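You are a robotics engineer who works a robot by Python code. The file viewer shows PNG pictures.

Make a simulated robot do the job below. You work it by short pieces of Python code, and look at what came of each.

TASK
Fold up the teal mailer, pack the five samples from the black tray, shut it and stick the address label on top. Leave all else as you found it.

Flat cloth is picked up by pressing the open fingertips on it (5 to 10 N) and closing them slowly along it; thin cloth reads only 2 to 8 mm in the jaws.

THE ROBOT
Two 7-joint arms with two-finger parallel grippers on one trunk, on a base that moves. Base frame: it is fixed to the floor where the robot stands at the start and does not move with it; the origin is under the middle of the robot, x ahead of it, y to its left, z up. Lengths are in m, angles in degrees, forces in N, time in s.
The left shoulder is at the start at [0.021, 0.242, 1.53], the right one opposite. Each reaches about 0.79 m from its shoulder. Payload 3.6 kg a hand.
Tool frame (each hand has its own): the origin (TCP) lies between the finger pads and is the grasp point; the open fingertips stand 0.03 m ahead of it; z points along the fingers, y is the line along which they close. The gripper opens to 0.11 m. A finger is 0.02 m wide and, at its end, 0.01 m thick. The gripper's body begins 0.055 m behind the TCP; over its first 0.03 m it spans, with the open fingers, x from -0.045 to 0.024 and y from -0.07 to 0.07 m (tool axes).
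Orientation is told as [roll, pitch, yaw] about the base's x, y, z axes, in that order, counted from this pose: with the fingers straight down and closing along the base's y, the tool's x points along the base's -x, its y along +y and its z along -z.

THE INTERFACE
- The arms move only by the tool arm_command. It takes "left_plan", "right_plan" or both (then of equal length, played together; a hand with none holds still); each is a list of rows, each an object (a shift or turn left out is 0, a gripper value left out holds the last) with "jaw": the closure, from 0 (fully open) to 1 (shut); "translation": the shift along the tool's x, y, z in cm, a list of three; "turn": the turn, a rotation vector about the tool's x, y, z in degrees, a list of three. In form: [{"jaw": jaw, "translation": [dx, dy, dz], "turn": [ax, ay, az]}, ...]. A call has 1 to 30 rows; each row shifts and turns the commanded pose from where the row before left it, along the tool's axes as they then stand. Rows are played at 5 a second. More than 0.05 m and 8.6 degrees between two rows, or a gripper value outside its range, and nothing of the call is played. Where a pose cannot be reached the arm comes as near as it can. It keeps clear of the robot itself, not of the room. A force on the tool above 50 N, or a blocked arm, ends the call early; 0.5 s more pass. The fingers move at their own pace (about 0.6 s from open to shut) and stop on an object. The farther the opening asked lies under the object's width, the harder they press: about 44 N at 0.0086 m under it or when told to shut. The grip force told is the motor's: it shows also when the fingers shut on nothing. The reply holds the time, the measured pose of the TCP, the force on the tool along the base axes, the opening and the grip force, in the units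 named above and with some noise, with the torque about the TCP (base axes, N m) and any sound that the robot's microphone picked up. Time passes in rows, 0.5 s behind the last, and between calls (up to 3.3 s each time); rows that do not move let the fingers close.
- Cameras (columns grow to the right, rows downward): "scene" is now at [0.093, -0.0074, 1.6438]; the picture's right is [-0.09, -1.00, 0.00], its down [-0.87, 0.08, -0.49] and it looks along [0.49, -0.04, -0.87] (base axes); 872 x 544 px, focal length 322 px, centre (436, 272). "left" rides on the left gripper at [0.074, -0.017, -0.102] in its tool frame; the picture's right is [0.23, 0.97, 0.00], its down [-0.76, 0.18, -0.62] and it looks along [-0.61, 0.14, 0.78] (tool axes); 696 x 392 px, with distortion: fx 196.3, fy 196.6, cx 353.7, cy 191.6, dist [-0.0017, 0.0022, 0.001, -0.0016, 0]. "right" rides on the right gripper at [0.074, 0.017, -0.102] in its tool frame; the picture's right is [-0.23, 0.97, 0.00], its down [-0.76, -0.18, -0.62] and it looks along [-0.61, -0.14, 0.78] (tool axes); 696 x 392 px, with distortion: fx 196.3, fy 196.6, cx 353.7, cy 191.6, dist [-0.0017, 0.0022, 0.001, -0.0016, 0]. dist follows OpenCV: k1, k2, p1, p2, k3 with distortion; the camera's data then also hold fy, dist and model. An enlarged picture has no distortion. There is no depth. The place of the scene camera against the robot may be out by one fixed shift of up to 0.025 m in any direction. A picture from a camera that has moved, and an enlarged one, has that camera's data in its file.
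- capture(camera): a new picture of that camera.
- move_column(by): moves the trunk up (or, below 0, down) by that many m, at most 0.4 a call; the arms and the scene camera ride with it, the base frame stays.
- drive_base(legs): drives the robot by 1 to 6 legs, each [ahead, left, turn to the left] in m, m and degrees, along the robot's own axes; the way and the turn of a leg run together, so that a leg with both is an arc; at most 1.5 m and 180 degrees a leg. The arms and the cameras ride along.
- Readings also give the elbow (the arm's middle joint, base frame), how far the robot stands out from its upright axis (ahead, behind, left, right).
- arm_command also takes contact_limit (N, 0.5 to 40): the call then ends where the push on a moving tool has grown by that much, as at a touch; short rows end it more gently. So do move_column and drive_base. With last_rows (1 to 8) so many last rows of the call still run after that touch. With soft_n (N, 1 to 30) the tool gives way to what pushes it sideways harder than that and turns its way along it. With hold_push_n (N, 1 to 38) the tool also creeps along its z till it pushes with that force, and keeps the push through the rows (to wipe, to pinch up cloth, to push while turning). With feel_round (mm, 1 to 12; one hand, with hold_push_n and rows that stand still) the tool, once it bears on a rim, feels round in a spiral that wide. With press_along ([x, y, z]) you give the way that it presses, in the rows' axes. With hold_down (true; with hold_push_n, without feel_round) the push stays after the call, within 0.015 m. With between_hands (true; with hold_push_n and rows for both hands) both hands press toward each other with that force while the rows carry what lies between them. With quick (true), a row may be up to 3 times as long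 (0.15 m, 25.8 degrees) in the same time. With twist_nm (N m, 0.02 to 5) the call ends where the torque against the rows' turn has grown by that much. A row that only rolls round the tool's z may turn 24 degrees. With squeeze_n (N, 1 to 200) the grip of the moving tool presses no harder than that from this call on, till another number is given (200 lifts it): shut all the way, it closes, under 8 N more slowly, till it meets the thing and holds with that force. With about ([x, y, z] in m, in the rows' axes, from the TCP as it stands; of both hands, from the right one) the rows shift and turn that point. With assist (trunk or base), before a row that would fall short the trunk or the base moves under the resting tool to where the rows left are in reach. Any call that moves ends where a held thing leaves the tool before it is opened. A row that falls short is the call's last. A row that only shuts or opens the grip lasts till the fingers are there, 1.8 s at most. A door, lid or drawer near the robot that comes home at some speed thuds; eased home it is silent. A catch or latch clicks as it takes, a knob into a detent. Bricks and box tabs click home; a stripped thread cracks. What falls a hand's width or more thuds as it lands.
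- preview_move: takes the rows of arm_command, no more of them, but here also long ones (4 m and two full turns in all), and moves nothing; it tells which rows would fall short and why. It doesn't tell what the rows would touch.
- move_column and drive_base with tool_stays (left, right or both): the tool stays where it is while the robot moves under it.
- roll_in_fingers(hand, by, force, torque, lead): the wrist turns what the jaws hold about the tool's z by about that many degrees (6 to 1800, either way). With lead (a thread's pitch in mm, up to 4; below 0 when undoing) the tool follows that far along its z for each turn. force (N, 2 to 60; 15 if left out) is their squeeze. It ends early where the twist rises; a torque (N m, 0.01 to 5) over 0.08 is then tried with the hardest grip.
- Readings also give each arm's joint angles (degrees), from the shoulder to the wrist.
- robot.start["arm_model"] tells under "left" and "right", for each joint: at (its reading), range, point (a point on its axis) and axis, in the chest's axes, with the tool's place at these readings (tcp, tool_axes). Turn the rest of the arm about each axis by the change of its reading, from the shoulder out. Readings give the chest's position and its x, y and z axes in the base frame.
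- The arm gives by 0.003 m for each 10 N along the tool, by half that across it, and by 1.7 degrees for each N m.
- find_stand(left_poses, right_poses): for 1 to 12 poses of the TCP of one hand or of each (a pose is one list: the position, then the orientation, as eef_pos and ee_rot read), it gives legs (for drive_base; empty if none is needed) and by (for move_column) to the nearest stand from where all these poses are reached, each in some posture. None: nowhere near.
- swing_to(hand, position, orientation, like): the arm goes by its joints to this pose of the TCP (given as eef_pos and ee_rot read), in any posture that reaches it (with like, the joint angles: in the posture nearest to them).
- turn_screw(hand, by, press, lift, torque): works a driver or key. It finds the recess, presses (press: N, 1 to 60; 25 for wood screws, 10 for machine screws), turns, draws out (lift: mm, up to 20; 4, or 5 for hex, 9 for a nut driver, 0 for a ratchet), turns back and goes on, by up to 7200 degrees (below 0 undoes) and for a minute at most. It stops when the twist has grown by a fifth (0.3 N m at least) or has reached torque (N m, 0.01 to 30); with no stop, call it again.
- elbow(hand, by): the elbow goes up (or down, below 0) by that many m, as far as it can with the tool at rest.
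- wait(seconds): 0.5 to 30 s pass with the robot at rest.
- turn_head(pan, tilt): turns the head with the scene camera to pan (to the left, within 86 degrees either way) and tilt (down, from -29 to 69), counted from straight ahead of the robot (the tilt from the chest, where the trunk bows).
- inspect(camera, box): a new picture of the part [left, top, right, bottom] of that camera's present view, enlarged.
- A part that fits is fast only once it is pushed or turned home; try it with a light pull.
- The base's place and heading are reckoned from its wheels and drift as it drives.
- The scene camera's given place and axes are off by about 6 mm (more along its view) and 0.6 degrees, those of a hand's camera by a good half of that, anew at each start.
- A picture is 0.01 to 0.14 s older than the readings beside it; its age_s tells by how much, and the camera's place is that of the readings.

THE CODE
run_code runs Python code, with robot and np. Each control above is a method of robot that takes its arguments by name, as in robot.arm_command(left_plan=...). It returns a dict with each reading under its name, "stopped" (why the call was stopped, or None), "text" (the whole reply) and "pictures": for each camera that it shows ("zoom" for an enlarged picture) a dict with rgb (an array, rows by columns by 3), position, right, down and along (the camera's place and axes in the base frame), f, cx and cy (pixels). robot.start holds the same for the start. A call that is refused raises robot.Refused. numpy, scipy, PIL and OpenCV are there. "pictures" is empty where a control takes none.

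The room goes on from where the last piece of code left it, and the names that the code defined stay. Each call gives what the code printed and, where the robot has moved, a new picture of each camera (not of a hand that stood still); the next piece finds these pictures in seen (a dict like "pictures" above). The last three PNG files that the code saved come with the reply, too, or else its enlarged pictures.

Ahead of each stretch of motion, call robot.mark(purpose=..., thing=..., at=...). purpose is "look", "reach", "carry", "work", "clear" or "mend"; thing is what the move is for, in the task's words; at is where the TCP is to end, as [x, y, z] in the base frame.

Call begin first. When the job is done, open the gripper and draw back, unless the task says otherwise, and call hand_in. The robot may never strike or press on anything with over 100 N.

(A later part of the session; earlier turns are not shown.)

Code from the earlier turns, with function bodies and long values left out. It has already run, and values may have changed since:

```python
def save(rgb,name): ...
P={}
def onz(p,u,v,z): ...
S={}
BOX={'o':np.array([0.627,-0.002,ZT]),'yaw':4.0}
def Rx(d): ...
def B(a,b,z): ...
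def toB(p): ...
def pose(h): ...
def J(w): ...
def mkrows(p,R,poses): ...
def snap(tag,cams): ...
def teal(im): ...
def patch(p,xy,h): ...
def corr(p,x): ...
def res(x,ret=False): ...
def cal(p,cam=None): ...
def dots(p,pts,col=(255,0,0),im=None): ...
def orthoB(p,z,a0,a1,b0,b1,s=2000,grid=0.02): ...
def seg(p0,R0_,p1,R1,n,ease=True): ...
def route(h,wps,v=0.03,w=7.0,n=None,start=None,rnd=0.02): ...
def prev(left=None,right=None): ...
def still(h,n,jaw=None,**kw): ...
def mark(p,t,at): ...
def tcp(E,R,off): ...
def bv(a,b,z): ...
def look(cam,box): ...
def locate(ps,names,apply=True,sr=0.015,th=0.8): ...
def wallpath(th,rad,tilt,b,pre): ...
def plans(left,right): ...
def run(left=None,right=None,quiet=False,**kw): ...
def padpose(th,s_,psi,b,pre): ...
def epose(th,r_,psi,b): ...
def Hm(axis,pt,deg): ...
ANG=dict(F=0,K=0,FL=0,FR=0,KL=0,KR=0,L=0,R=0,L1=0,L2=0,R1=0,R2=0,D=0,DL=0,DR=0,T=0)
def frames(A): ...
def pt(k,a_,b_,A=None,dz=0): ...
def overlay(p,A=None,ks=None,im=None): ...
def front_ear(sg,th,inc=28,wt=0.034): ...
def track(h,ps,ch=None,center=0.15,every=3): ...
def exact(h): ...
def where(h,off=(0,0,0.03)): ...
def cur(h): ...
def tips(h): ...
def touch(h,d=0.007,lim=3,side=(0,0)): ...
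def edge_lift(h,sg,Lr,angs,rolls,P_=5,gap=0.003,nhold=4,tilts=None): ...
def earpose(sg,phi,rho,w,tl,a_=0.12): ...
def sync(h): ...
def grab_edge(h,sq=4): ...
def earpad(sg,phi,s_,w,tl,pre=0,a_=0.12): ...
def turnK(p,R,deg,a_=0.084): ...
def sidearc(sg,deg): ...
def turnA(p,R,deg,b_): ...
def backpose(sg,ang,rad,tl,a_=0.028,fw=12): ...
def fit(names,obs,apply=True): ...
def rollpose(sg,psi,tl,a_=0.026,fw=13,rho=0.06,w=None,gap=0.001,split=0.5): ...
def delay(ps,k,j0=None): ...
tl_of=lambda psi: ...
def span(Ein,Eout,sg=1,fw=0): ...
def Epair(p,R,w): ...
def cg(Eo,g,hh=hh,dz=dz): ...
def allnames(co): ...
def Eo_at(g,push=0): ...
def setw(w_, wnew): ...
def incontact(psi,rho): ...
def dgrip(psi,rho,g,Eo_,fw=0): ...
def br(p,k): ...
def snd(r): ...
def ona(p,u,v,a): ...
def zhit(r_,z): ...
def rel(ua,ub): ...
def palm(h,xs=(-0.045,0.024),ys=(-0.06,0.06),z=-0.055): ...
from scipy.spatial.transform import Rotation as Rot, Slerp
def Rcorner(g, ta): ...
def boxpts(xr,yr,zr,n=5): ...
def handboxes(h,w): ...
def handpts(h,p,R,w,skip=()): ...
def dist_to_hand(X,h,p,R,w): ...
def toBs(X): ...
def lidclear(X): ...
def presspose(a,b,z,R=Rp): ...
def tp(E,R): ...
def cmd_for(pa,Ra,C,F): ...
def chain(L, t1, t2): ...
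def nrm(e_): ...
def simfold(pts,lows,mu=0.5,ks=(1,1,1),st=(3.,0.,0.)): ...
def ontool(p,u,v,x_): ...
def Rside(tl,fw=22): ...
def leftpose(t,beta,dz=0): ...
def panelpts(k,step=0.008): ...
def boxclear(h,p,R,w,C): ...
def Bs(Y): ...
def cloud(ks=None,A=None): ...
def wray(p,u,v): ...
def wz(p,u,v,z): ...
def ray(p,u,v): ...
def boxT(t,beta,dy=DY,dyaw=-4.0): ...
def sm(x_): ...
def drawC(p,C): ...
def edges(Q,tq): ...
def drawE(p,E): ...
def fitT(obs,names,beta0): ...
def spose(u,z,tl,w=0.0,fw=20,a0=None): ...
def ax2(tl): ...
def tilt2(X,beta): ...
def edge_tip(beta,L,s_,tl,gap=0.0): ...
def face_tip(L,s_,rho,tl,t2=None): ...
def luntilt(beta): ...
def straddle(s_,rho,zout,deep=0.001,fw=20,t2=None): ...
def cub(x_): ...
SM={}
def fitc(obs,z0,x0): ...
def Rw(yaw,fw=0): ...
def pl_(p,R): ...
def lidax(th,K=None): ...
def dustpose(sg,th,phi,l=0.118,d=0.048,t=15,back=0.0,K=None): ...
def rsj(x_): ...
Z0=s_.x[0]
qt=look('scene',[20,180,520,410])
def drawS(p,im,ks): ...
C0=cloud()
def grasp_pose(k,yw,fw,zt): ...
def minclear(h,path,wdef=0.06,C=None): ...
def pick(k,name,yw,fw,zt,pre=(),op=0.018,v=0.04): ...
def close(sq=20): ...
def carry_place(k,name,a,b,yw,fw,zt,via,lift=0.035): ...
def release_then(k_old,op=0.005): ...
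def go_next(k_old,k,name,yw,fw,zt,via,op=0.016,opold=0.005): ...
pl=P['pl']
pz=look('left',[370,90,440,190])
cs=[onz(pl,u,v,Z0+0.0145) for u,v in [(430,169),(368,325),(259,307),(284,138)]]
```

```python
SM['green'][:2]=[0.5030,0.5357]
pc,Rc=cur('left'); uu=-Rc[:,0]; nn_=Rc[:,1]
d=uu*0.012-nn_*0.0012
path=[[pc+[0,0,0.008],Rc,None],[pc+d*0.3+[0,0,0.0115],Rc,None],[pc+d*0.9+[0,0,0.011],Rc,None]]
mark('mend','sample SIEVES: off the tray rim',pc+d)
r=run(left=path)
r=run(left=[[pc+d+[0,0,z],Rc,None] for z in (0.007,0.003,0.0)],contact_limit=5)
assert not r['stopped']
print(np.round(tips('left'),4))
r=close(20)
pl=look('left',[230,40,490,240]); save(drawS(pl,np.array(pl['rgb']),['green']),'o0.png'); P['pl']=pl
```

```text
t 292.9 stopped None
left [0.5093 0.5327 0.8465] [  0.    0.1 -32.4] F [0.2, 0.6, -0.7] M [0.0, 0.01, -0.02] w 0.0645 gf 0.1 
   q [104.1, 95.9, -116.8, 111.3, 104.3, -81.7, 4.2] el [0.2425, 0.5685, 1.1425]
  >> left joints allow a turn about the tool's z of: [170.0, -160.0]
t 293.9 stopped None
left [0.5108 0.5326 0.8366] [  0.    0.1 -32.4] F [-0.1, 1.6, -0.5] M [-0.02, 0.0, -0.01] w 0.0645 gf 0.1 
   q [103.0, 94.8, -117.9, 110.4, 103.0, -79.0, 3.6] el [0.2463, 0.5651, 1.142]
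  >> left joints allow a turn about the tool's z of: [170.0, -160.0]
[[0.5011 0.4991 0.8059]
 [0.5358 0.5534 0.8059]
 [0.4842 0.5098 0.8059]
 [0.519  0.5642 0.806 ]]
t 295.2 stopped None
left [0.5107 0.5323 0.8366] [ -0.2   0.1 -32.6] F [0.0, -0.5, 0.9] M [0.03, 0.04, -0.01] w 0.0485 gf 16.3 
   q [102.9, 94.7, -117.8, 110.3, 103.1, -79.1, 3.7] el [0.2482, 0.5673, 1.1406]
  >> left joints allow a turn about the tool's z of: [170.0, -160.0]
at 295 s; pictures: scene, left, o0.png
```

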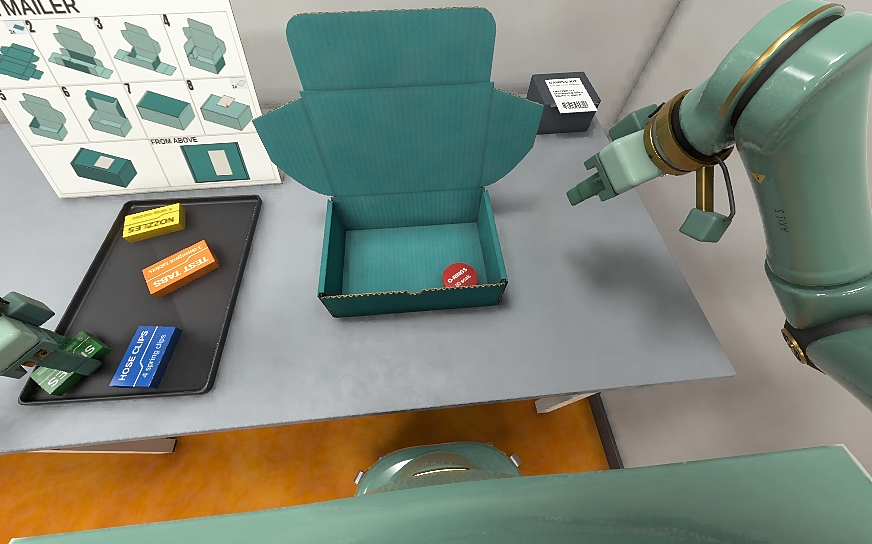

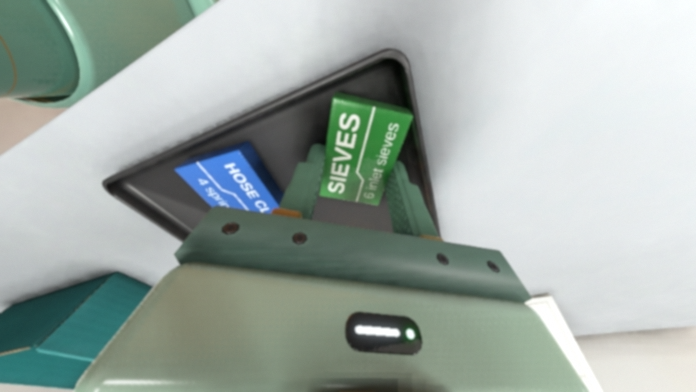

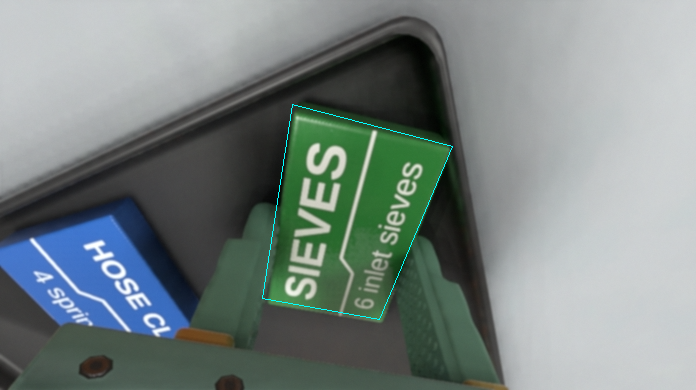

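```python
print('red in box',np.round(toB(onz(P['Sbox'],616,353,0.8003+0.0022+0.018)),4))
cs=[onz(pl,u,v,Z0+0.0145) for u,v in [(452,148),(381,323),(268,302),(295,113)]]
pa_,Ra_=exact('left')[:2]; offx=(np.mean(cs,0)-(pa_+Ra_@np.array([0,0,0.03])))@Ra_; print(offx, np.degrees(np.arctan2(*(cs[1]-cs[0]+cs[2]-cs[3])[[1,0]])))
r=carry_place('green','SIEVES',-0.0395,-0.0005-offx[0],-90,0,0.8053,[(0.45,[0.57,0.32,0.935]),(0.7,[0.60,0.2,0.947])])
pl=look('left',[180,0,560,260]); save(br(pl,1.4),'o0.png'); print(np.round([toB(t) for t in tips('left')],4))
```

```text
red in box [-0.0376 -0.0722  0.0202]
[ 0.00821298  0.00210845 -0.01115493] -31.63516071492351
20 hand [0.29, 0.279, 0.257, 0.233, 0.209, 0.18, 0.152, 0.129, 0.101, 0.069, 0.042, 0.033, 0.033, 0.033, 0.033, 0.031, 0.015, 0.007, 0.006, 0.005] sample [0.321, 0.309, 0.284, 0.255, 0.225, 0.193, 0.159, 0.126, 0.092, 0.059, 0.033, 0.03, 0.03, 0.029, 0.035, 0.036, 0.026, 0.024, 0.023, 0.021]
preview: every row is in reach
t 299.6 stopped None
left [0.6147 0.0438 0.8535] [  0.    0.1 -86.7] F [0.8, 0.8, 0.2] M [0.03, 0.01, 0.03] w 0.0483 gf 20.8 
   q [98.3, 12.2, -109.3, 102.6, 108.5, -84.6, 25.5] el [0.5736, 0.3124, 1.1411]
  >> left joints allow a turn about the tool's z of: [200.0, -170.0]
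SOUND []
t 301.0 stopped None
left [0.6146 0.0447 0.8365] [  0.    0.1 -86.6] F [-0.1, 0.1, -0.7] M [0.0, 0.02, 0.0] w 0.0483 gf 20.8 
   q [96.1, 12.0, -110.1, 101.3, 105.9, -83.4, 24.8] el [0.5716, 0.3122, 1.1238]
  >> left joints allow a turn about the tool's z of: [200.0, -170.0]
SOUND []
[[-0.0653 -0.0184  0.0047]
 [-0.017  -0.0184  0.0047]
 [-0.0654  0.0016  0.0047]
 [-0.0171  0.0016  0.0046]]
at 301 s; pictures: scene, left, o0.png
```

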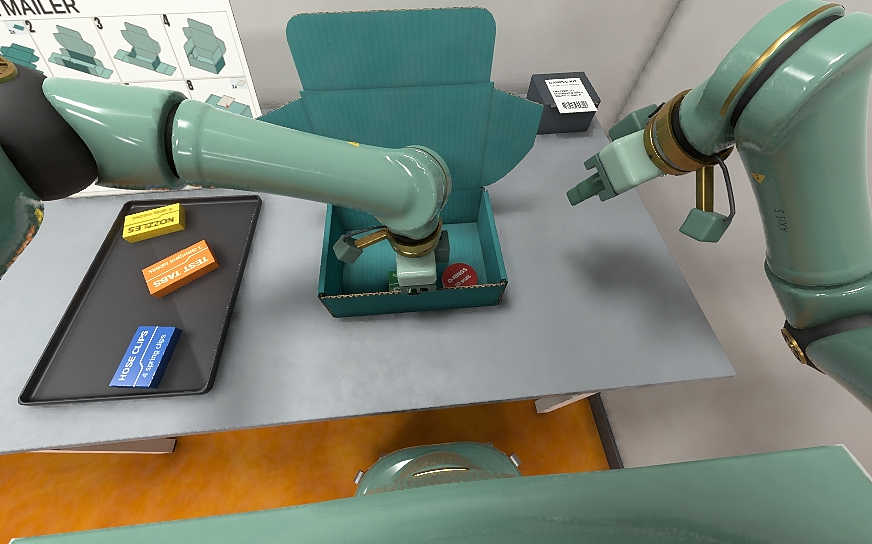

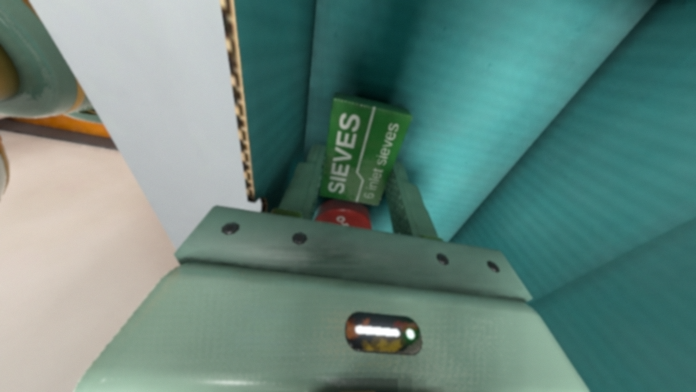

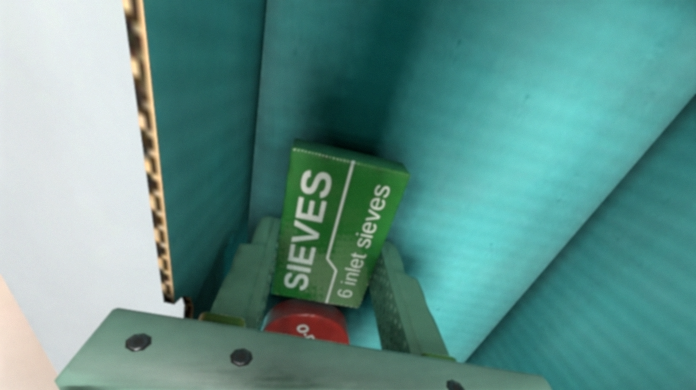

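```python
p_=P['Ltray']
far=[onz(p_,u,v,0.8125) for u,v in [(175,326),(300,346),(435,365)]]; print('far rim top',np.round(far,4))
rt=[onz(p_,u,v,0.8125) for u,v in [(187,10),(163,300)]]; print('right rim top',np.round(rt,4))
print('near rim',[np.round(onz(qt,u,v,0.8125),4) for u,v in [(30,459),(320,441)]])
for k,op in (('yellow',0.014),('blue',0.014),('orange',0.014)):
    p,R=grasp_pose(k,SM[k][2],8,0.8065); w_=SM[k][4]+op
    print(k,np.round([p+R@np.array([x_,s_*(w_/2+0.0095),0.03]) for x_ in(-.01,.01) for s_ in (-1,1)],4)[:,:2].tolist())
```

```text
far rim top [[0.8112 0.3594 0.8125]
 [0.8088 0.4603 0.8125]
 [0.8033 0.5789 0.8125]]
right rim top [[0.6247 0.3402 0.8125]
 [0.7894 0.3477 0.8125]]
near rim [array([0.4491, 0.557 , 0.8125]), array([0.4562, 0.3387, 0.8125])]
yellow [[0.7162, 0.4976], [0.795, 0.5244], [0.7098, 0.5164], [0.7886, 0.5431]]
blue [[0.5168, 0.3888], [0.5209, 0.4769], [0.497, 0.3898], [0.5011, 0.4778]]
orange [[0.6269, 0.4042], [0.6978, 0.4571], [0.6151, 0.42], [0.686, 0.4729]]
at 301 s; pictures: none, as the robot has not moved
```

```python
r=go_next('green','yellow','NOZZLES',SM['yellow'][2],8,0.8068,[(0.3,[0.62,0.2,0.947]),(0.7,[0.68,0.40,0.93])],op=0.014,opold=0.0033)
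```

```text
22 [0.002, 0.002, 0.004, 0.005, 0.007, 0.03, 0.036, 0.035, 0.035, 0.034, 0.045, 0.045, 0.058, 0.061, 0.086, 0.115, 0.141, 0.165, 0.19, 0.209, 0.214, 0.215]
preview: every row is in reach
t 306.1 stopped None
left [0.7485 0.528  0.8369] [ -0.2  -8.  -71.4] F [0.6, -0.4, 0.1] M [0.02, 0.0, 0.01] w 0.064 gf 0.1 
   q [86.1, 49.2, -94.7, 45.3, 127.3, -85.2, -57.2] el [0.4687, 0.4835, 1.103]
  >> left joints allow a turn about the tool's z of: [120.0, -240.0]
SOUND []
[0.7488 0.5234 0.806 ] [0.75241415 0.52038972]
at 306 s; pictures: scene, left, o0.png, o1.png
```

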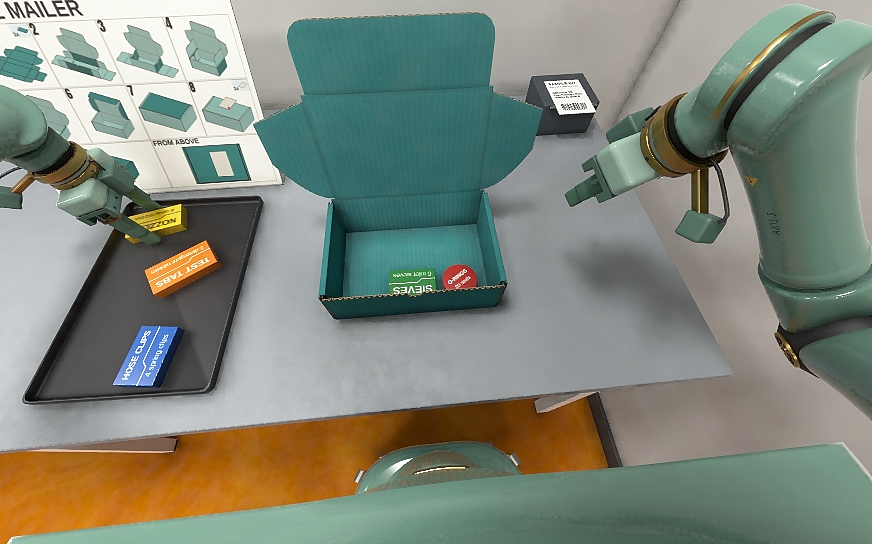

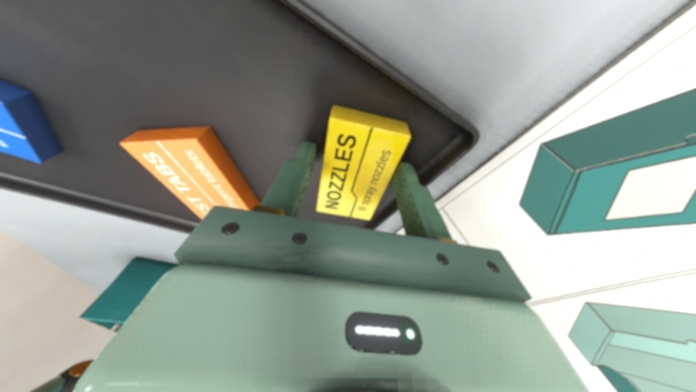

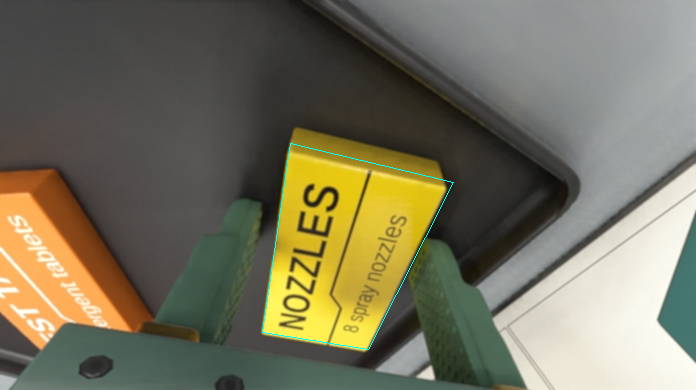

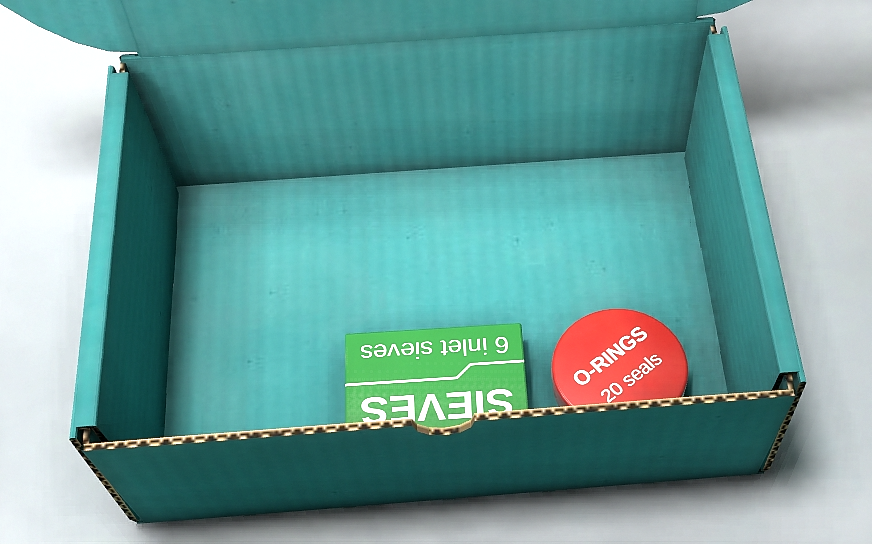

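```python
qb=P['Sbox']
print('green rear corners',[np.round(toB(onz(qb,u,v,0.8025+0.0145)),4) for u,v in [(345,334),(522,323)]],'floor corners',[np.round(toB(onz(qb,u,v,0.8025)),4) for u,v in [(178,187),(685,152)]])
def inhand(k,corners,pl):
    cs=[onz(pl,u,v,Z0+SM[k][5]) for u,v in corners]; pa_,Ra_=exact('left')[:2]
    uu=-Ra_[:,0].copy(); uu[2]=0; uu/=np.linalg.norm(uu)
    o=(np.mean(cs,0)-(pa_+Ra_@np.array([0,0,0.03])))@uu; print('ahead of the tips by',round(o,4),'tips z',round((pa_+Ra_@np.array([0,0,0.03]))[2],4)); return o
o=inhand('yellow',[(448,183),(370,349),(262,334),(291,144)],P['pl'])
r=close(20); assert 0.044<S['left_grip_width']<0.053
r=carry_place('yellow','NOZZLES',0.0345-o+0.001,0.0,0,8,0.8063,[(0.25,[0.675,0.40,0.93]),(0.6,[0.63,0.23,0.948])])
pl=look('left',[180,0,560,260]); save(br(pl,1.4),'o0.png'); print(np.round([toB(t) for t in tips('left')],4))
```

```text
green rear corners [array([-0.0156,  0.0414,  0.0167]), array([-0.0165, -0.0338,  0.0167])] floor corners [array([0.0793, 0.12  , 0.0022]), array([ 0.0799, -0.1198,  0.0022])]
ahead of the tips by 0.0046 tips z 0.806
t 307.6 stopped None
left [0.7491 0.5261 0.8363] [ -0.3  -8.  -71.4] F [-0.3, -0.6, 0.5] M [0.07, -0.01, -0.01] w 0.0484 gf 21.3 
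   q [86.1, 48.9, -94.7, 45.0, 127.4, -85.5, -57.0] el [0.4698, 0.485, 1.1064]
  >> left joints allow a turn about the tool's z of: [120.0, -240.0]
20 hand [0.214, 0.204, 0.183, 0.161, 0.138, 0.117, 0.096, 0.074, 0.057, 0.048, 0.039, 0.033, 0.034, 0.032, 0.027, 0.022, 0.017, 0.015, 0.013, 0.011] sample [0.257, 0.24, 0.217, 0.191, 0.165, 0.14, 0.116, 0.093, 0.074, 0.052, 0.032, 0.03, 0.029, 0.03, 0.025, 0.02, 0.016, 0.014, 0.012, 0.011]
preview: every row is in reach
t 312.1 stopped None
left [0.6774 0.0575 0.8541] [ 0.1 -8.2  3.3] F [-0.9, 0.5, 0.3] M [-0.03, -0.01, 0.0] w 0.0483 gf 20.2 
   q [102.1, 10.8, -115.1, 94.7, 102.8, -76.2, 108.0] el [0.5733, 0.3047, 1.1629]
  >> left joints allow a turn about the tool's z of: [280.0, -80.0]
SOUND []
t 313.4 stopped None
left [0.6795 0.0565 0.8366] [ 0.1 -8.1  3.3] F [0.4, 0.7, 1.1] M [-0.01, -0.01, 0.02] w 0.0483 gf 20.6 
   q [100.0, 10.3, -115.8, 93.2, 100.6, -75.0, 107.6] el [0.5742, 0.301, 1.1491]
  >> left joints allow a turn about the tool's z of: [280.0, -80.0]
SOUND []
[[ 0.039  -0.0228  0.0074]
 [ 0.0391  0.0255  0.0074]
 [ 0.0193 -0.0228  0.0045]
 [ 0.0193  0.0255  0.0046]]
at 313 s; pictures: scene, left, o0.png
```

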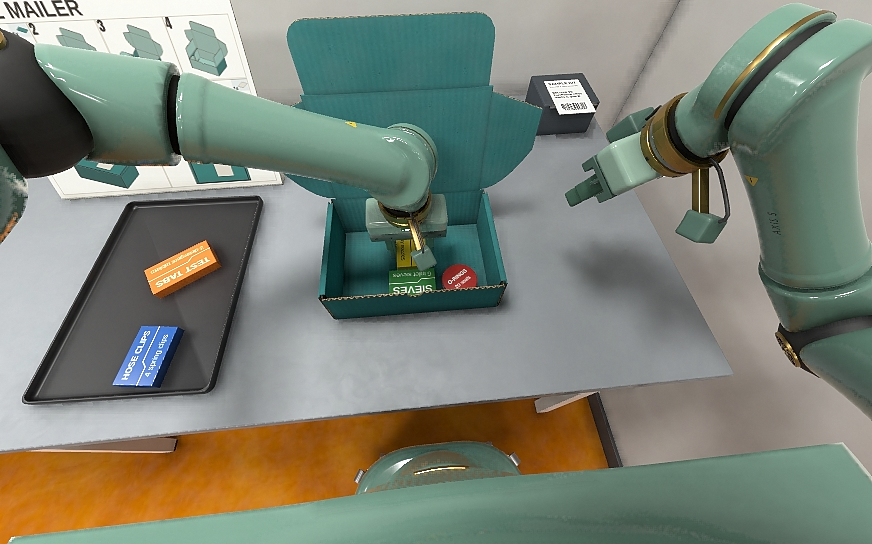

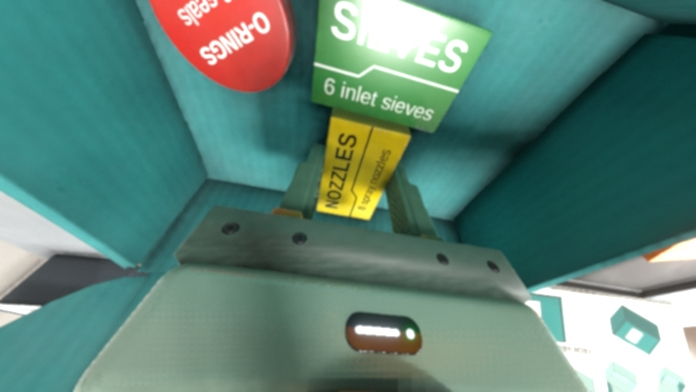

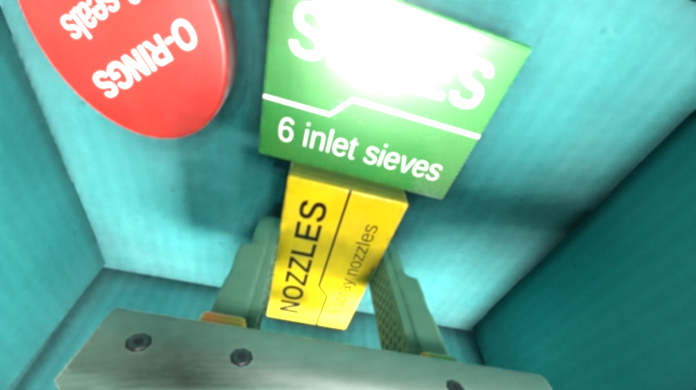

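```python
print('green',[np.round(toB(onz(pl,u,v,0.8025+0.0145)),4) for u,v in [(441,199),(259,152)]],'yellow',[np.round(toB(onz(pl,u,v,0.8025+0.0175)),4) for u,v in [(408,203),(347,329),(266,317),(287,176)]],'floor',[np.round(toB(onz(pl,u,v,0.8025)),4) for u,v in [(473,330),(105,268)]],'red',np.round(toB(onz(pl,175,137,0.8025+0.018)),4))
r=go_next('yellow','blue','HOSE CLIPS',SM['blue'][2],8,0.8066,[(0.5,[0.60,0.2,0.947])],op=0.016,opold=0.005)
```

```text
green [array([-0.0135,  0.0408,  0.0167]), array([-0.0146, -0.0328,  0.0167])] yellow [array([-0.0101,  0.0274,  0.0197]), array([0.0795, 0.029 , 0.0197]), array([ 0.0806, -0.021 ,  0.0197]), array([-0.0096, -0.0214,  0.0197])] floor [array([0.0807, 0.1229, 0.0022]), array([ 0.0818, -0.1186,  0.0022])] red [-0.0143 -0.0609  0.0202]
19 [0.004, 0.006, 0.013, 0.014, 0.017, 0.023, 0.038, 0.033, 0.037, 0.034, 0.024, 0.044, 0.078, 0.113, 0.148, 0.18, 0.205, 0.207, 0.204]
preview: every row is in reach
t 317.8 stopped None
left [0.5033 0.434  0.8354] [-0.2 -7.6 -2.5] F [-0.3, 1.3, 0.8] M [0.0, 0.01, 0.02] w 0.0706 gf 0.1 
   q [106.7, 94.1, -127.2, 129.4, 84.5, -71.8, 55.2] el [0.2476, 0.5667, 1.142]
  >> left joints allow a turn about the tool's z of: [220.0, -110.0]
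SOUND []
[0.5068 0.4324 0.8062] [0.50894371 0.43332245]
at 318 s; pictures: scene, left, o0.png, o1.png
```

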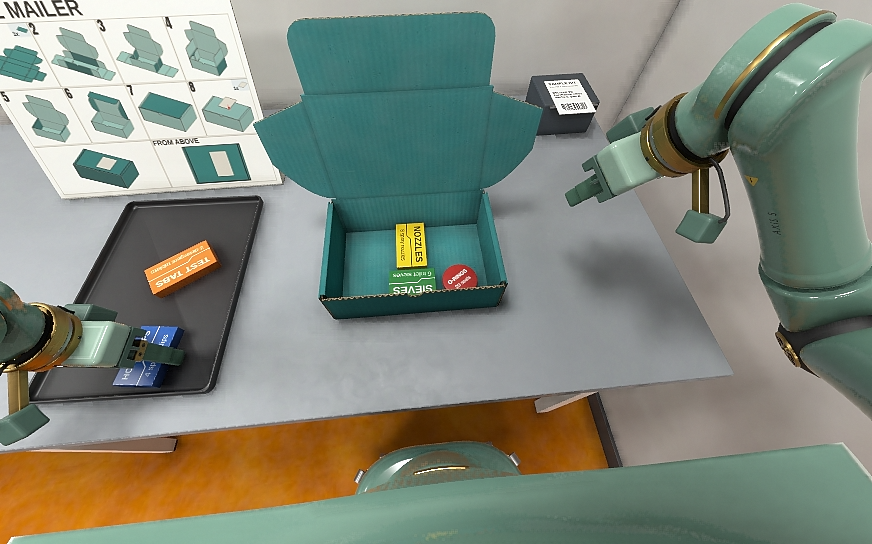

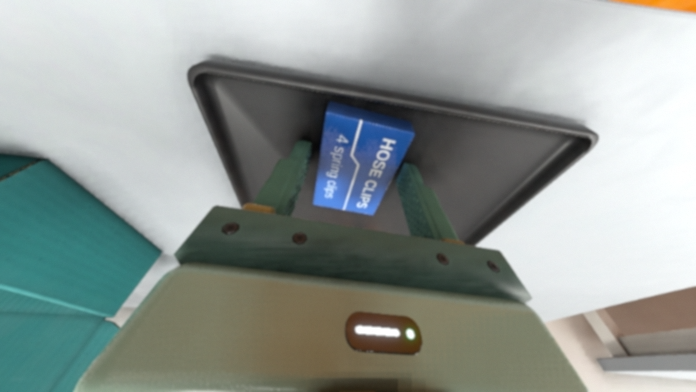

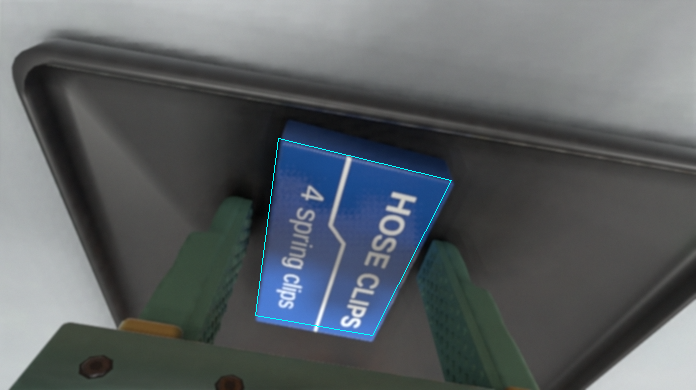

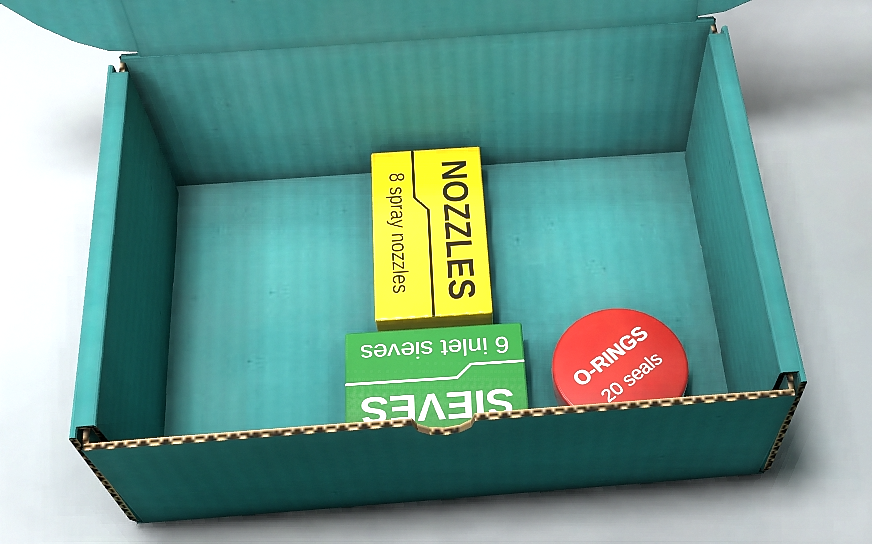

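```python
import inspect as _i
print(SM); print(BOX); print(ANG)
save(P['pl']['rgb'],'pl.png')
```

```text
{'yellow': array([ 7.52414148e-01,  5.20389720e-01, -7.12520381e+01,  9.03107238e-02,
        5.01892029e-02,  1.75239542e-02]), 'orange': array([ 6.56435845e-01,  4.38556472e-01, -5.32716114e+01,  1.00294935e-01,
        5.54397669e-02,  1.44661997e-02]), 'green': array([ 5.03000000e-01,  5.35700000e-01, -3.27407721e+01,  7.44697164e-02,
        5.02054899e-02,  1.39407277e-02]), 'blue': array([ 0.50894371,  0.43332245, -2.66155635,  0.08313148,  0.05514482,
        0.01335338]), 'red': array([0.7675, 0.4152, 0.    , 0.058 , 0.058 , 0.018 ])}
{'o': array([0.6549527 , 0.05347289, 0.8003    ]), 'yaw': np.float64(3.2564989342165798)}
{'F': np.float64(86.72147993077128), 'K': np.float64(85.12685693774475), 'FL': 90, 'FR': 91, 'KL': 90, 'KR': 90, 'L': 90, 'R': 90, 'L1': 90, 'L2': 90, 'R1': 90, 'R2': 90, 'D': 0, 'DL': 0, 'DR': 0, 'T': 0}
at 318 s; pictures: pl.png
```

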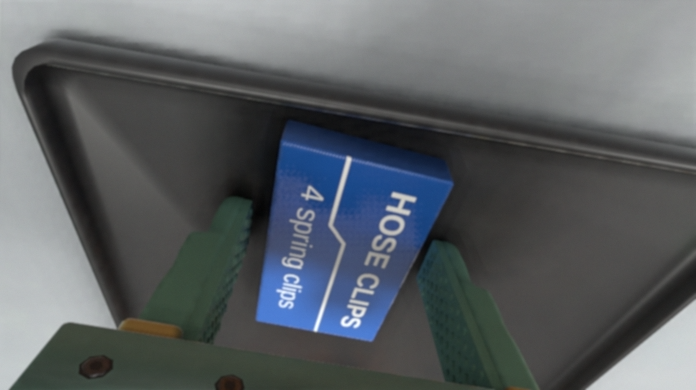

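```python
o=inhand('blue',[(452,181),(374,340),(256,320),(279,141)],P['pl'])
mark('reach','sample HOSE CLIPS',cur('left')[0])
r=close(20)
```

```text
ahead of the tips by 0.004 tips z 0.8062
t 319.8 stopped None
left [0.503  0.4343 0.8354] [-0.2 -8.  -2.5] F [-0.1, -0.7, -0.1] M [-0.03, -0.01, -0.03] w 0.0537 gf 16.2 
   q [106.6, 94.4, -127.1, 129.5, 84.2, -71.5, 55.0] el [0.2479, 0.5656, 1.1433]
  >> left joints allow a turn about the tool's z of: [220.0, -110.0]
at 320 s; pictures: scene, left
```

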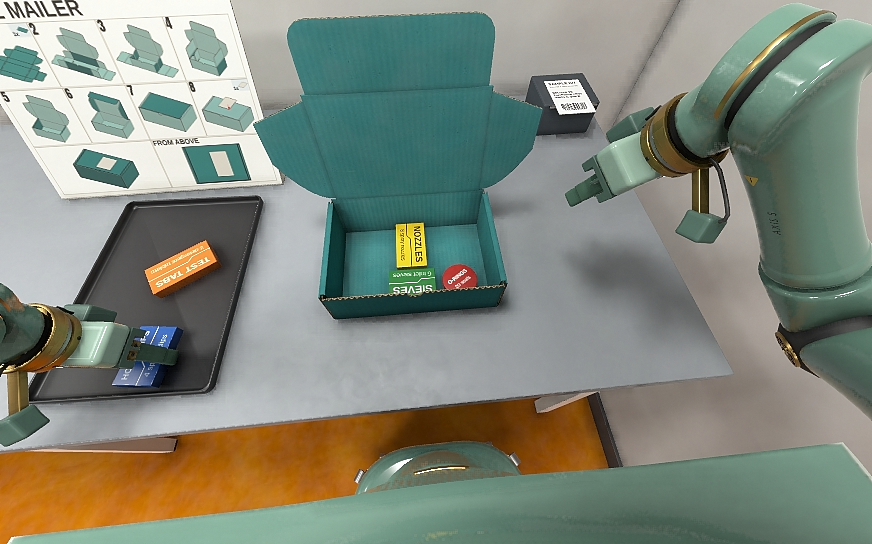

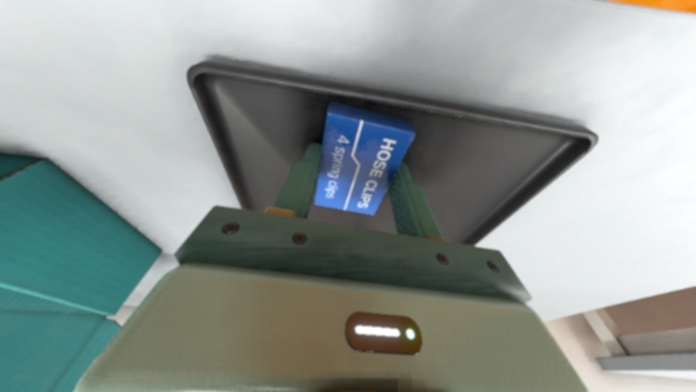

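```python
r=carry_place('blue','HOSE CLIPS',0.037-o,-0.068,0,8,0.8063,[(0.4,[0.58,0.30,0.935]),(0.7,[0.62,0.18,0.948])])
pl=look('left',[180,20,540,260]); save(br(pl,1.3),'o0.png')
```

```text
19 hand [0.206, 0.2, 0.181, 0.156, 0.128, 0.1, 0.07, 0.04, 0.03, 0.04, 0.033, 0.041, 0.041, 0.031, 0.022, 0.016, 0.01, 0.01, 0.009] sample [0.228, 0.218, 0.195, 0.17, 0.142, 0.113, 0.082, 0.049, 0.028, 0.03, 0.03, 0.051, 0.043, 0.033, 0.024, 0.018, 0.016, 0.013, 0.012]
preview: every row is in reach
t 323.9 stopped None
left [ 0.6868 -0.0121  0.8535] [ 0.4 -8.1  3.3] F [0.5, 0.2, -0.6] M [0.0, -0.02, 0.0] w 0.0534 gf 21.3 
   q [98.5, -0.5, -110.7, 82.2, 106.4, -81.4, 108.3] el [0.5779, 0.2463, 1.1414]
  >> left joints allow a turn about the tool's z of: [280.0, -90.0]
SOUND []
t 325.6 stopped stopped in row 5 (left hand): the force on the tool changed by as much as was asked; the commanded pose now lies on the row's line, as far along as the tool got
left [ 0.6868 -0.0108  0.841 ] [ 0.  -8.2  3.4] F [0.6, -0.8, -0.7] M [-0.02, -0.01, -0.02] w 0.0534 gf 21.2 
   q [96.8, -0.7, -111.4, 81.5, 104.0, -80.0, 108.3] el [0.5775, 0.244, 1.1306]
  >> left joints allow a turn about the tool's z of: [280.0, -80.0]
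  >> stopped in row 5 (left hand): the force on the tool changed by as much as was asked; the commanded pose now lies on the row's line, as far along as the tool got
SOUND []
at 326 s; pictures: scene, left, o0.png
```

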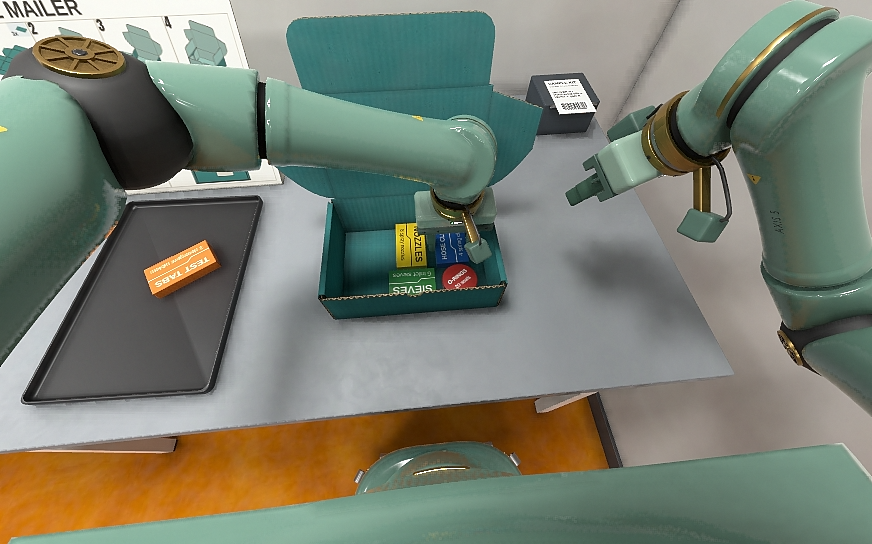

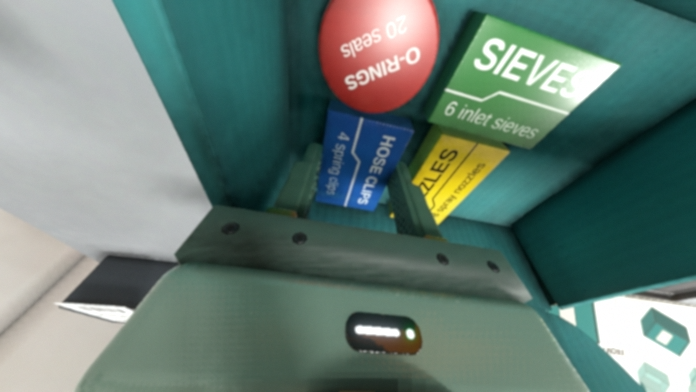

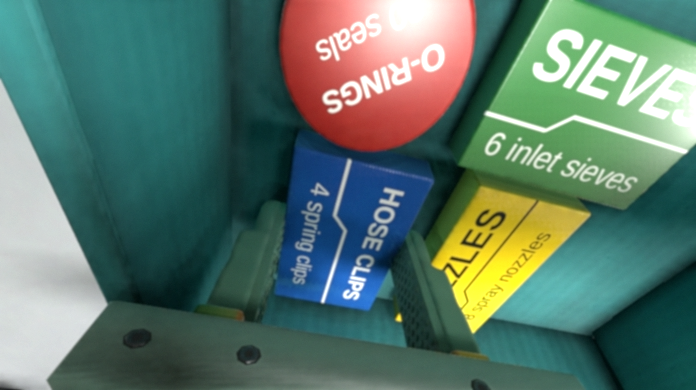

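```python
sync('left'); p,R=cur('left'); print(toB(p), toB(p+R@np.array([0,0,0.03])))
print(r['text'])
print(boxclear('left',p,R,0.0534,C0))
print(boxclear('left',p-[0,0,0.005],R,0.0534,C0))
q=look('left',[270,70,450,230]); save(br(q,1.5),'o0.png')
qb=look('scene',[380,185,520,320]); save(br(qb,1.4),'o1.png')
```

```text
[ 0.02814739 -0.067127    0.03940439] [ 0.03242486 -0.06709081  0.00971092]
time: 325.6
left_eef_pos: [0.6868, -0.0108, 0.841]
left_ee_rot: [0.0, -8.2, 3.4]
left_force: [0.6, -0.8, -0.7]
left_moment: [-0.02, -0.01, -0.02]
left_grip_width: 0.0534
left_finger_force: 21.2
left_joint angles: [96.8, -0.7, -111.4, 81.5, 104.0, -80.0, 108.3]
left_elbow: [0.5775, 0.244, 1.1306]
right_eef_pos: [0.6626, -0.1904, 0.9763]
right_ee_rot: [-0.8, -25.3, 24.8]
right_force: [0.9, -0.7, 0.3]
right_moment: [-0.01, 0.05, 0.0]
right_grip_width: 0.03
right_finger_force: 0.0
right_joint angles: [40.7, 37.6, -19.8, 134.1, 111.0, -148.6, 89.0]
right_elbow: [0.4649, -0.4, 0.9549]
left joints allow a turn about the tool's z of: [280.0, -80.0]
trunk travel left (down, up): [-0.276, 0.488]
robot x, y, heading: [0.2014, 0.0079, 3.9]
stands out: [0.519, 0.31, 0.303, 0.498]
chest position: [0.2637, 0.0109, 1.1633]
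chest axes: [[0.9831, 0.0656, -0.1708], [-0.0666, 0.9978, 0.0001], [0.1704, 0.0113, 0.9853]]
head pan, tilt: [-5.2, 60.6]
stopped in row 5 (left hand): the force on the tool changed by as much as was asked; the commanded pose now lies on the row's line, as far along as the tool got
(0.007, 'base', 'f2')
(0.002, 'base', 'f2')
at 326 s; pictures: o0.png, o1.png
```

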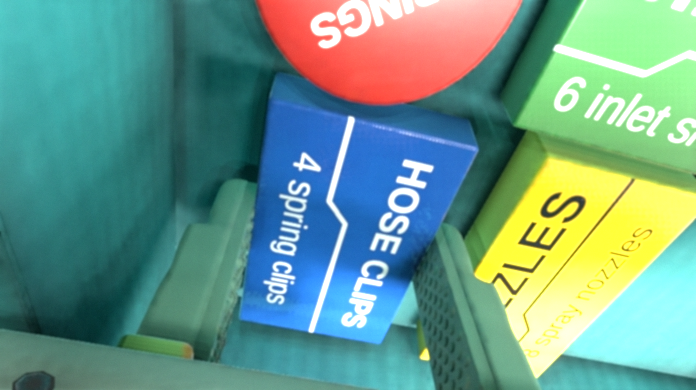

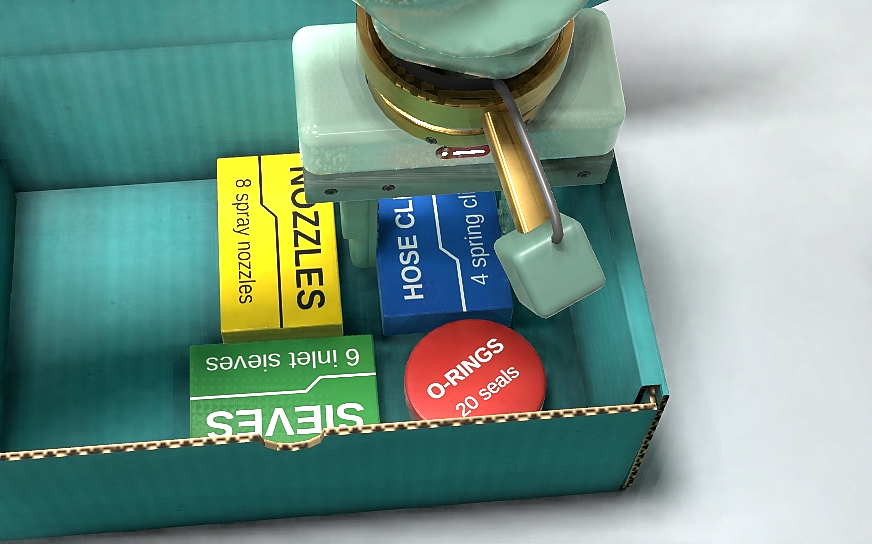

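```python
_rt=release_then
def release_then(k_old,op=0.005):
    p,R=cur('left'); j=J(SM[k_old][4]+op); p=p-[0,0,0.003]
    return [[p,R,None],[p,R,None],[p,R,j],[p+[0,0,0.002],R,j]],p,R,j
r=go_next('blue','orange','TEST TABS',SM['orange'][2],8,0.8066,[(0.5,[0.62,0.2,0.947])],op=0.016,opold=0.004)
release_then=_rt
```

```text
23 [0.004, 0.004, 0.004, 0.006, 0.009, 0.009, 0.009, 0.019, 0.025, 0.032, 0.041, 0.033, 0.038, 0.031, 0.027, 0.053, 0.07, 0.088, 0.109, 0.131, 0.148, 0.151, 0.153]
preview: every row is in reach
t 330.9 stopped None
left [0.6541 0.4419 0.8365] [ -0.2  -7.8 -53.3] F [0.6, 0.3, -0.4] M [0.01, 0.0, -0.02] w 0.0713 gf 0.1 
   q [90.9, 69.3, -103.1, 95.5, 109.3, -73.3, -10.9] el [0.3827, 0.5452, 1.1274]
  >> left joints allow a turn about the tool's z of: [160.0, -180.0]
SOUND []
[0.657  0.4373 0.8054] [0.65643585 0.43855647]
at 331 s; pictures: scene, left, o0.png, o1.png
```

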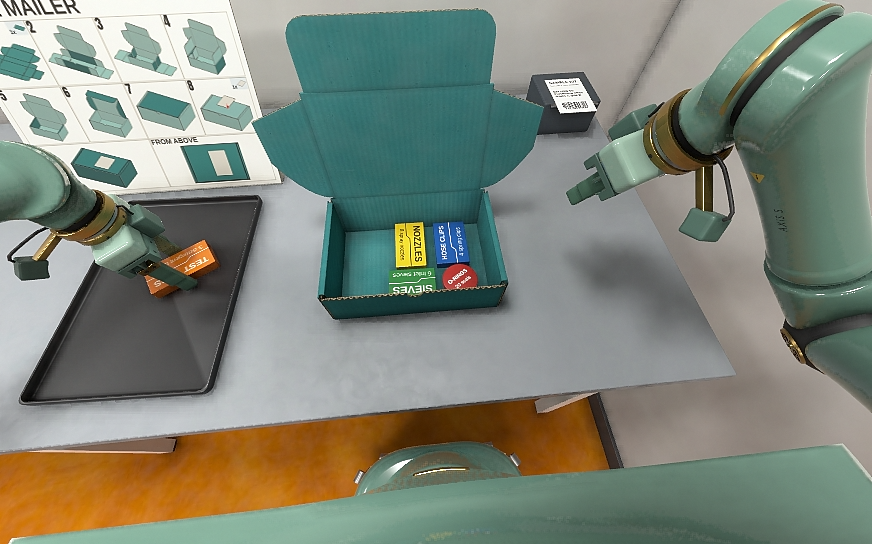

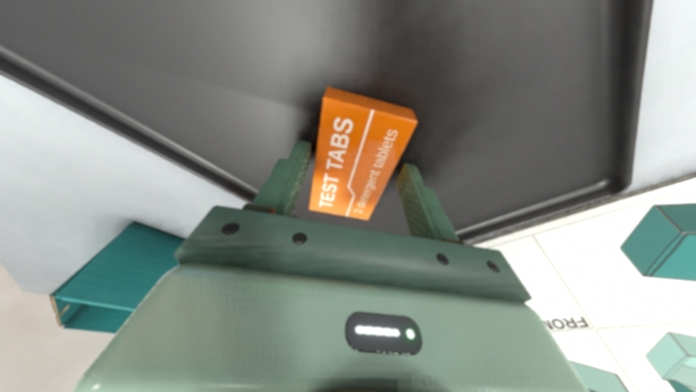

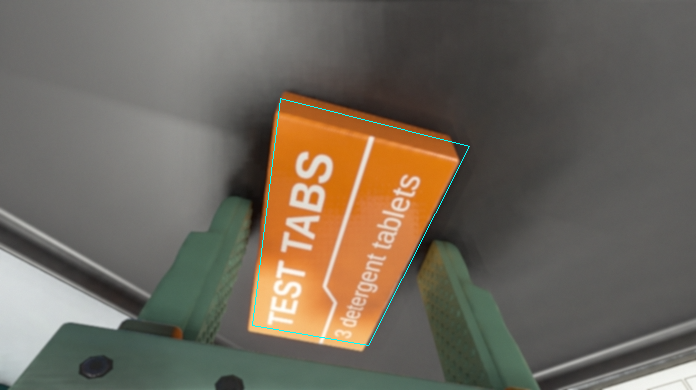

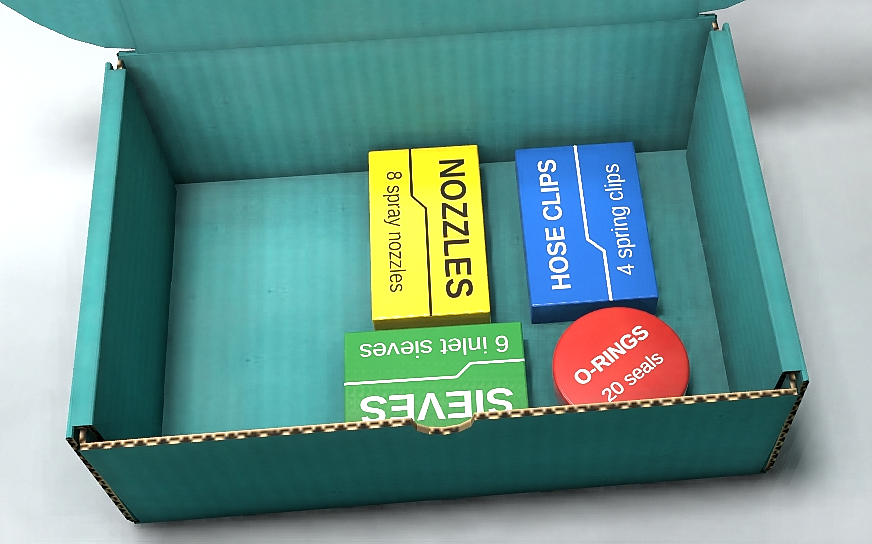

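```python
qb=P['Sbox']
for n,(u,v,z) in dict(g1=(345,332,.0165),g2=(345,420,.0165),g3=(523,323,.0165),y1=(369,151,.020),y2=(371,320,.020),wl1=(177,184,.0022),wl2=(162,430,.0022),wr=(687,151,.0022)).items():
    print(n,np.round(toB(onz(qb,u,v,0.8003+z)),4))
o=inhand('orange',[(279,113),(459,160),(363,350),(248,331)],P['pl'])
mark('reach','sample TEST TABS',cur('left')[0])
r=close(20)
```

```text
g1 [-0.015   0.0408  0.0165]
g2 [-0.0562  0.0414  0.0165]
g3 [-0.0169 -0.0342  0.0165]
y1 [0.0776 0.0284 0.02  ]
y2 [-0.0121  0.0296  0.02  ]
wl1 [0.08   0.1195 0.0022]
wl2 [-0.0473  0.1189  0.0022]
wr [ 0.0792 -0.1201  0.0022]
ahead of the tips by 0.0032 tips z 0.8054
t 332.3 stopped None
left [0.6544 0.4419 0.8362] [ -0.3  -7.7 -53.2] F [-0.1, 0.0, -0.4] M [0.02, -0.01, 0.0] w 0.0543 gf 16.5 
   q [90.8, 69.3, -102.9, 95.5, 109.4, -73.5, -10.8] el [0.3827, 0.5452, 1.1274]
  >> left joints allow a turn about the tool's z of: [160.0, -180.0]
at 332 s; pictures: scene, left
```

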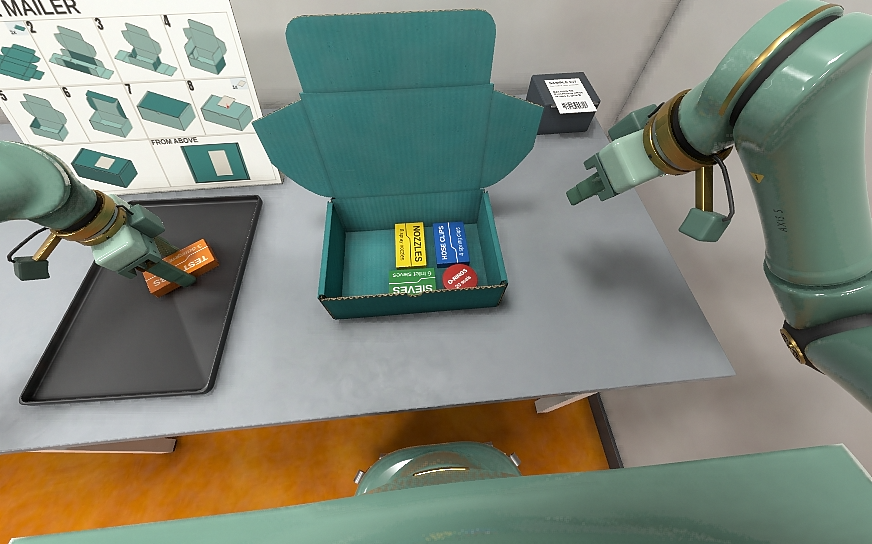

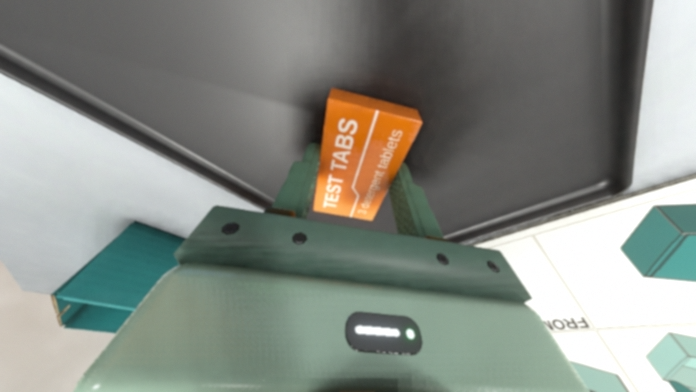

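```python
r=carry_place('orange','TEST TABS',0.0295-o,0.0703,0,8,0.8072,[(0.5,[0.635,0.32,0.935]),(0.85,[0.645,0.21,0.948])])
pl=look('left',[180,20,540,260]); save(br(pl,1.3),'o0.png')
print(toB(np.mean(tips('left'),0)))
```

```text
15 hand [0.15, 0.142, 0.123, 0.104, 0.087, 0.073, 0.058, 0.039, 0.033, 0.036, 0.028, 0.018, 0.007, 0.007, 0.007] sample [0.197, 0.18, 0.156, 0.131, 0.107, 0.084, 0.063, 0.037, 0.03, 0.029, 0.021, 0.016, 0.014, 0.012, 0.011]
preview: every row is in reach
t 335.7 stopped None
left [0.6737 0.1244 0.8554] [ 0.1 -7.8  3. ] F [0.2, 0.1, -0.6] M [0.01, -0.06, -0.01] w 0.0543 gf 16.8 
   q [98.3, 24.8, -109.3, 103.3, 99.2, -82.6, 105.5] el [0.5559, 0.3788, 1.1381]
  >> left joints allow a turn about the tool's z of: [280.0, -70.0]
SOUND []
t 337.0 stopped None
left [0.6724 0.1253 0.8375] [ 0.1 -7.8  3. ] F [0.4, 0.1, -0.7] M [-0.01, 0.01, -0.03] w 0.0543 gf 16.5 
   q [96.0, 24.4, -109.9, 102.1, 96.5, -81.2, 105.2] el [0.5515, 0.3781, 1.1293]
  >> left joints allow a turn about the tool's z of: [270.0, -70.0]
SOUND []
[0.02620537 0.06793321 0.00788336]
at 337 s; pictures: scene, left, o0.png
```

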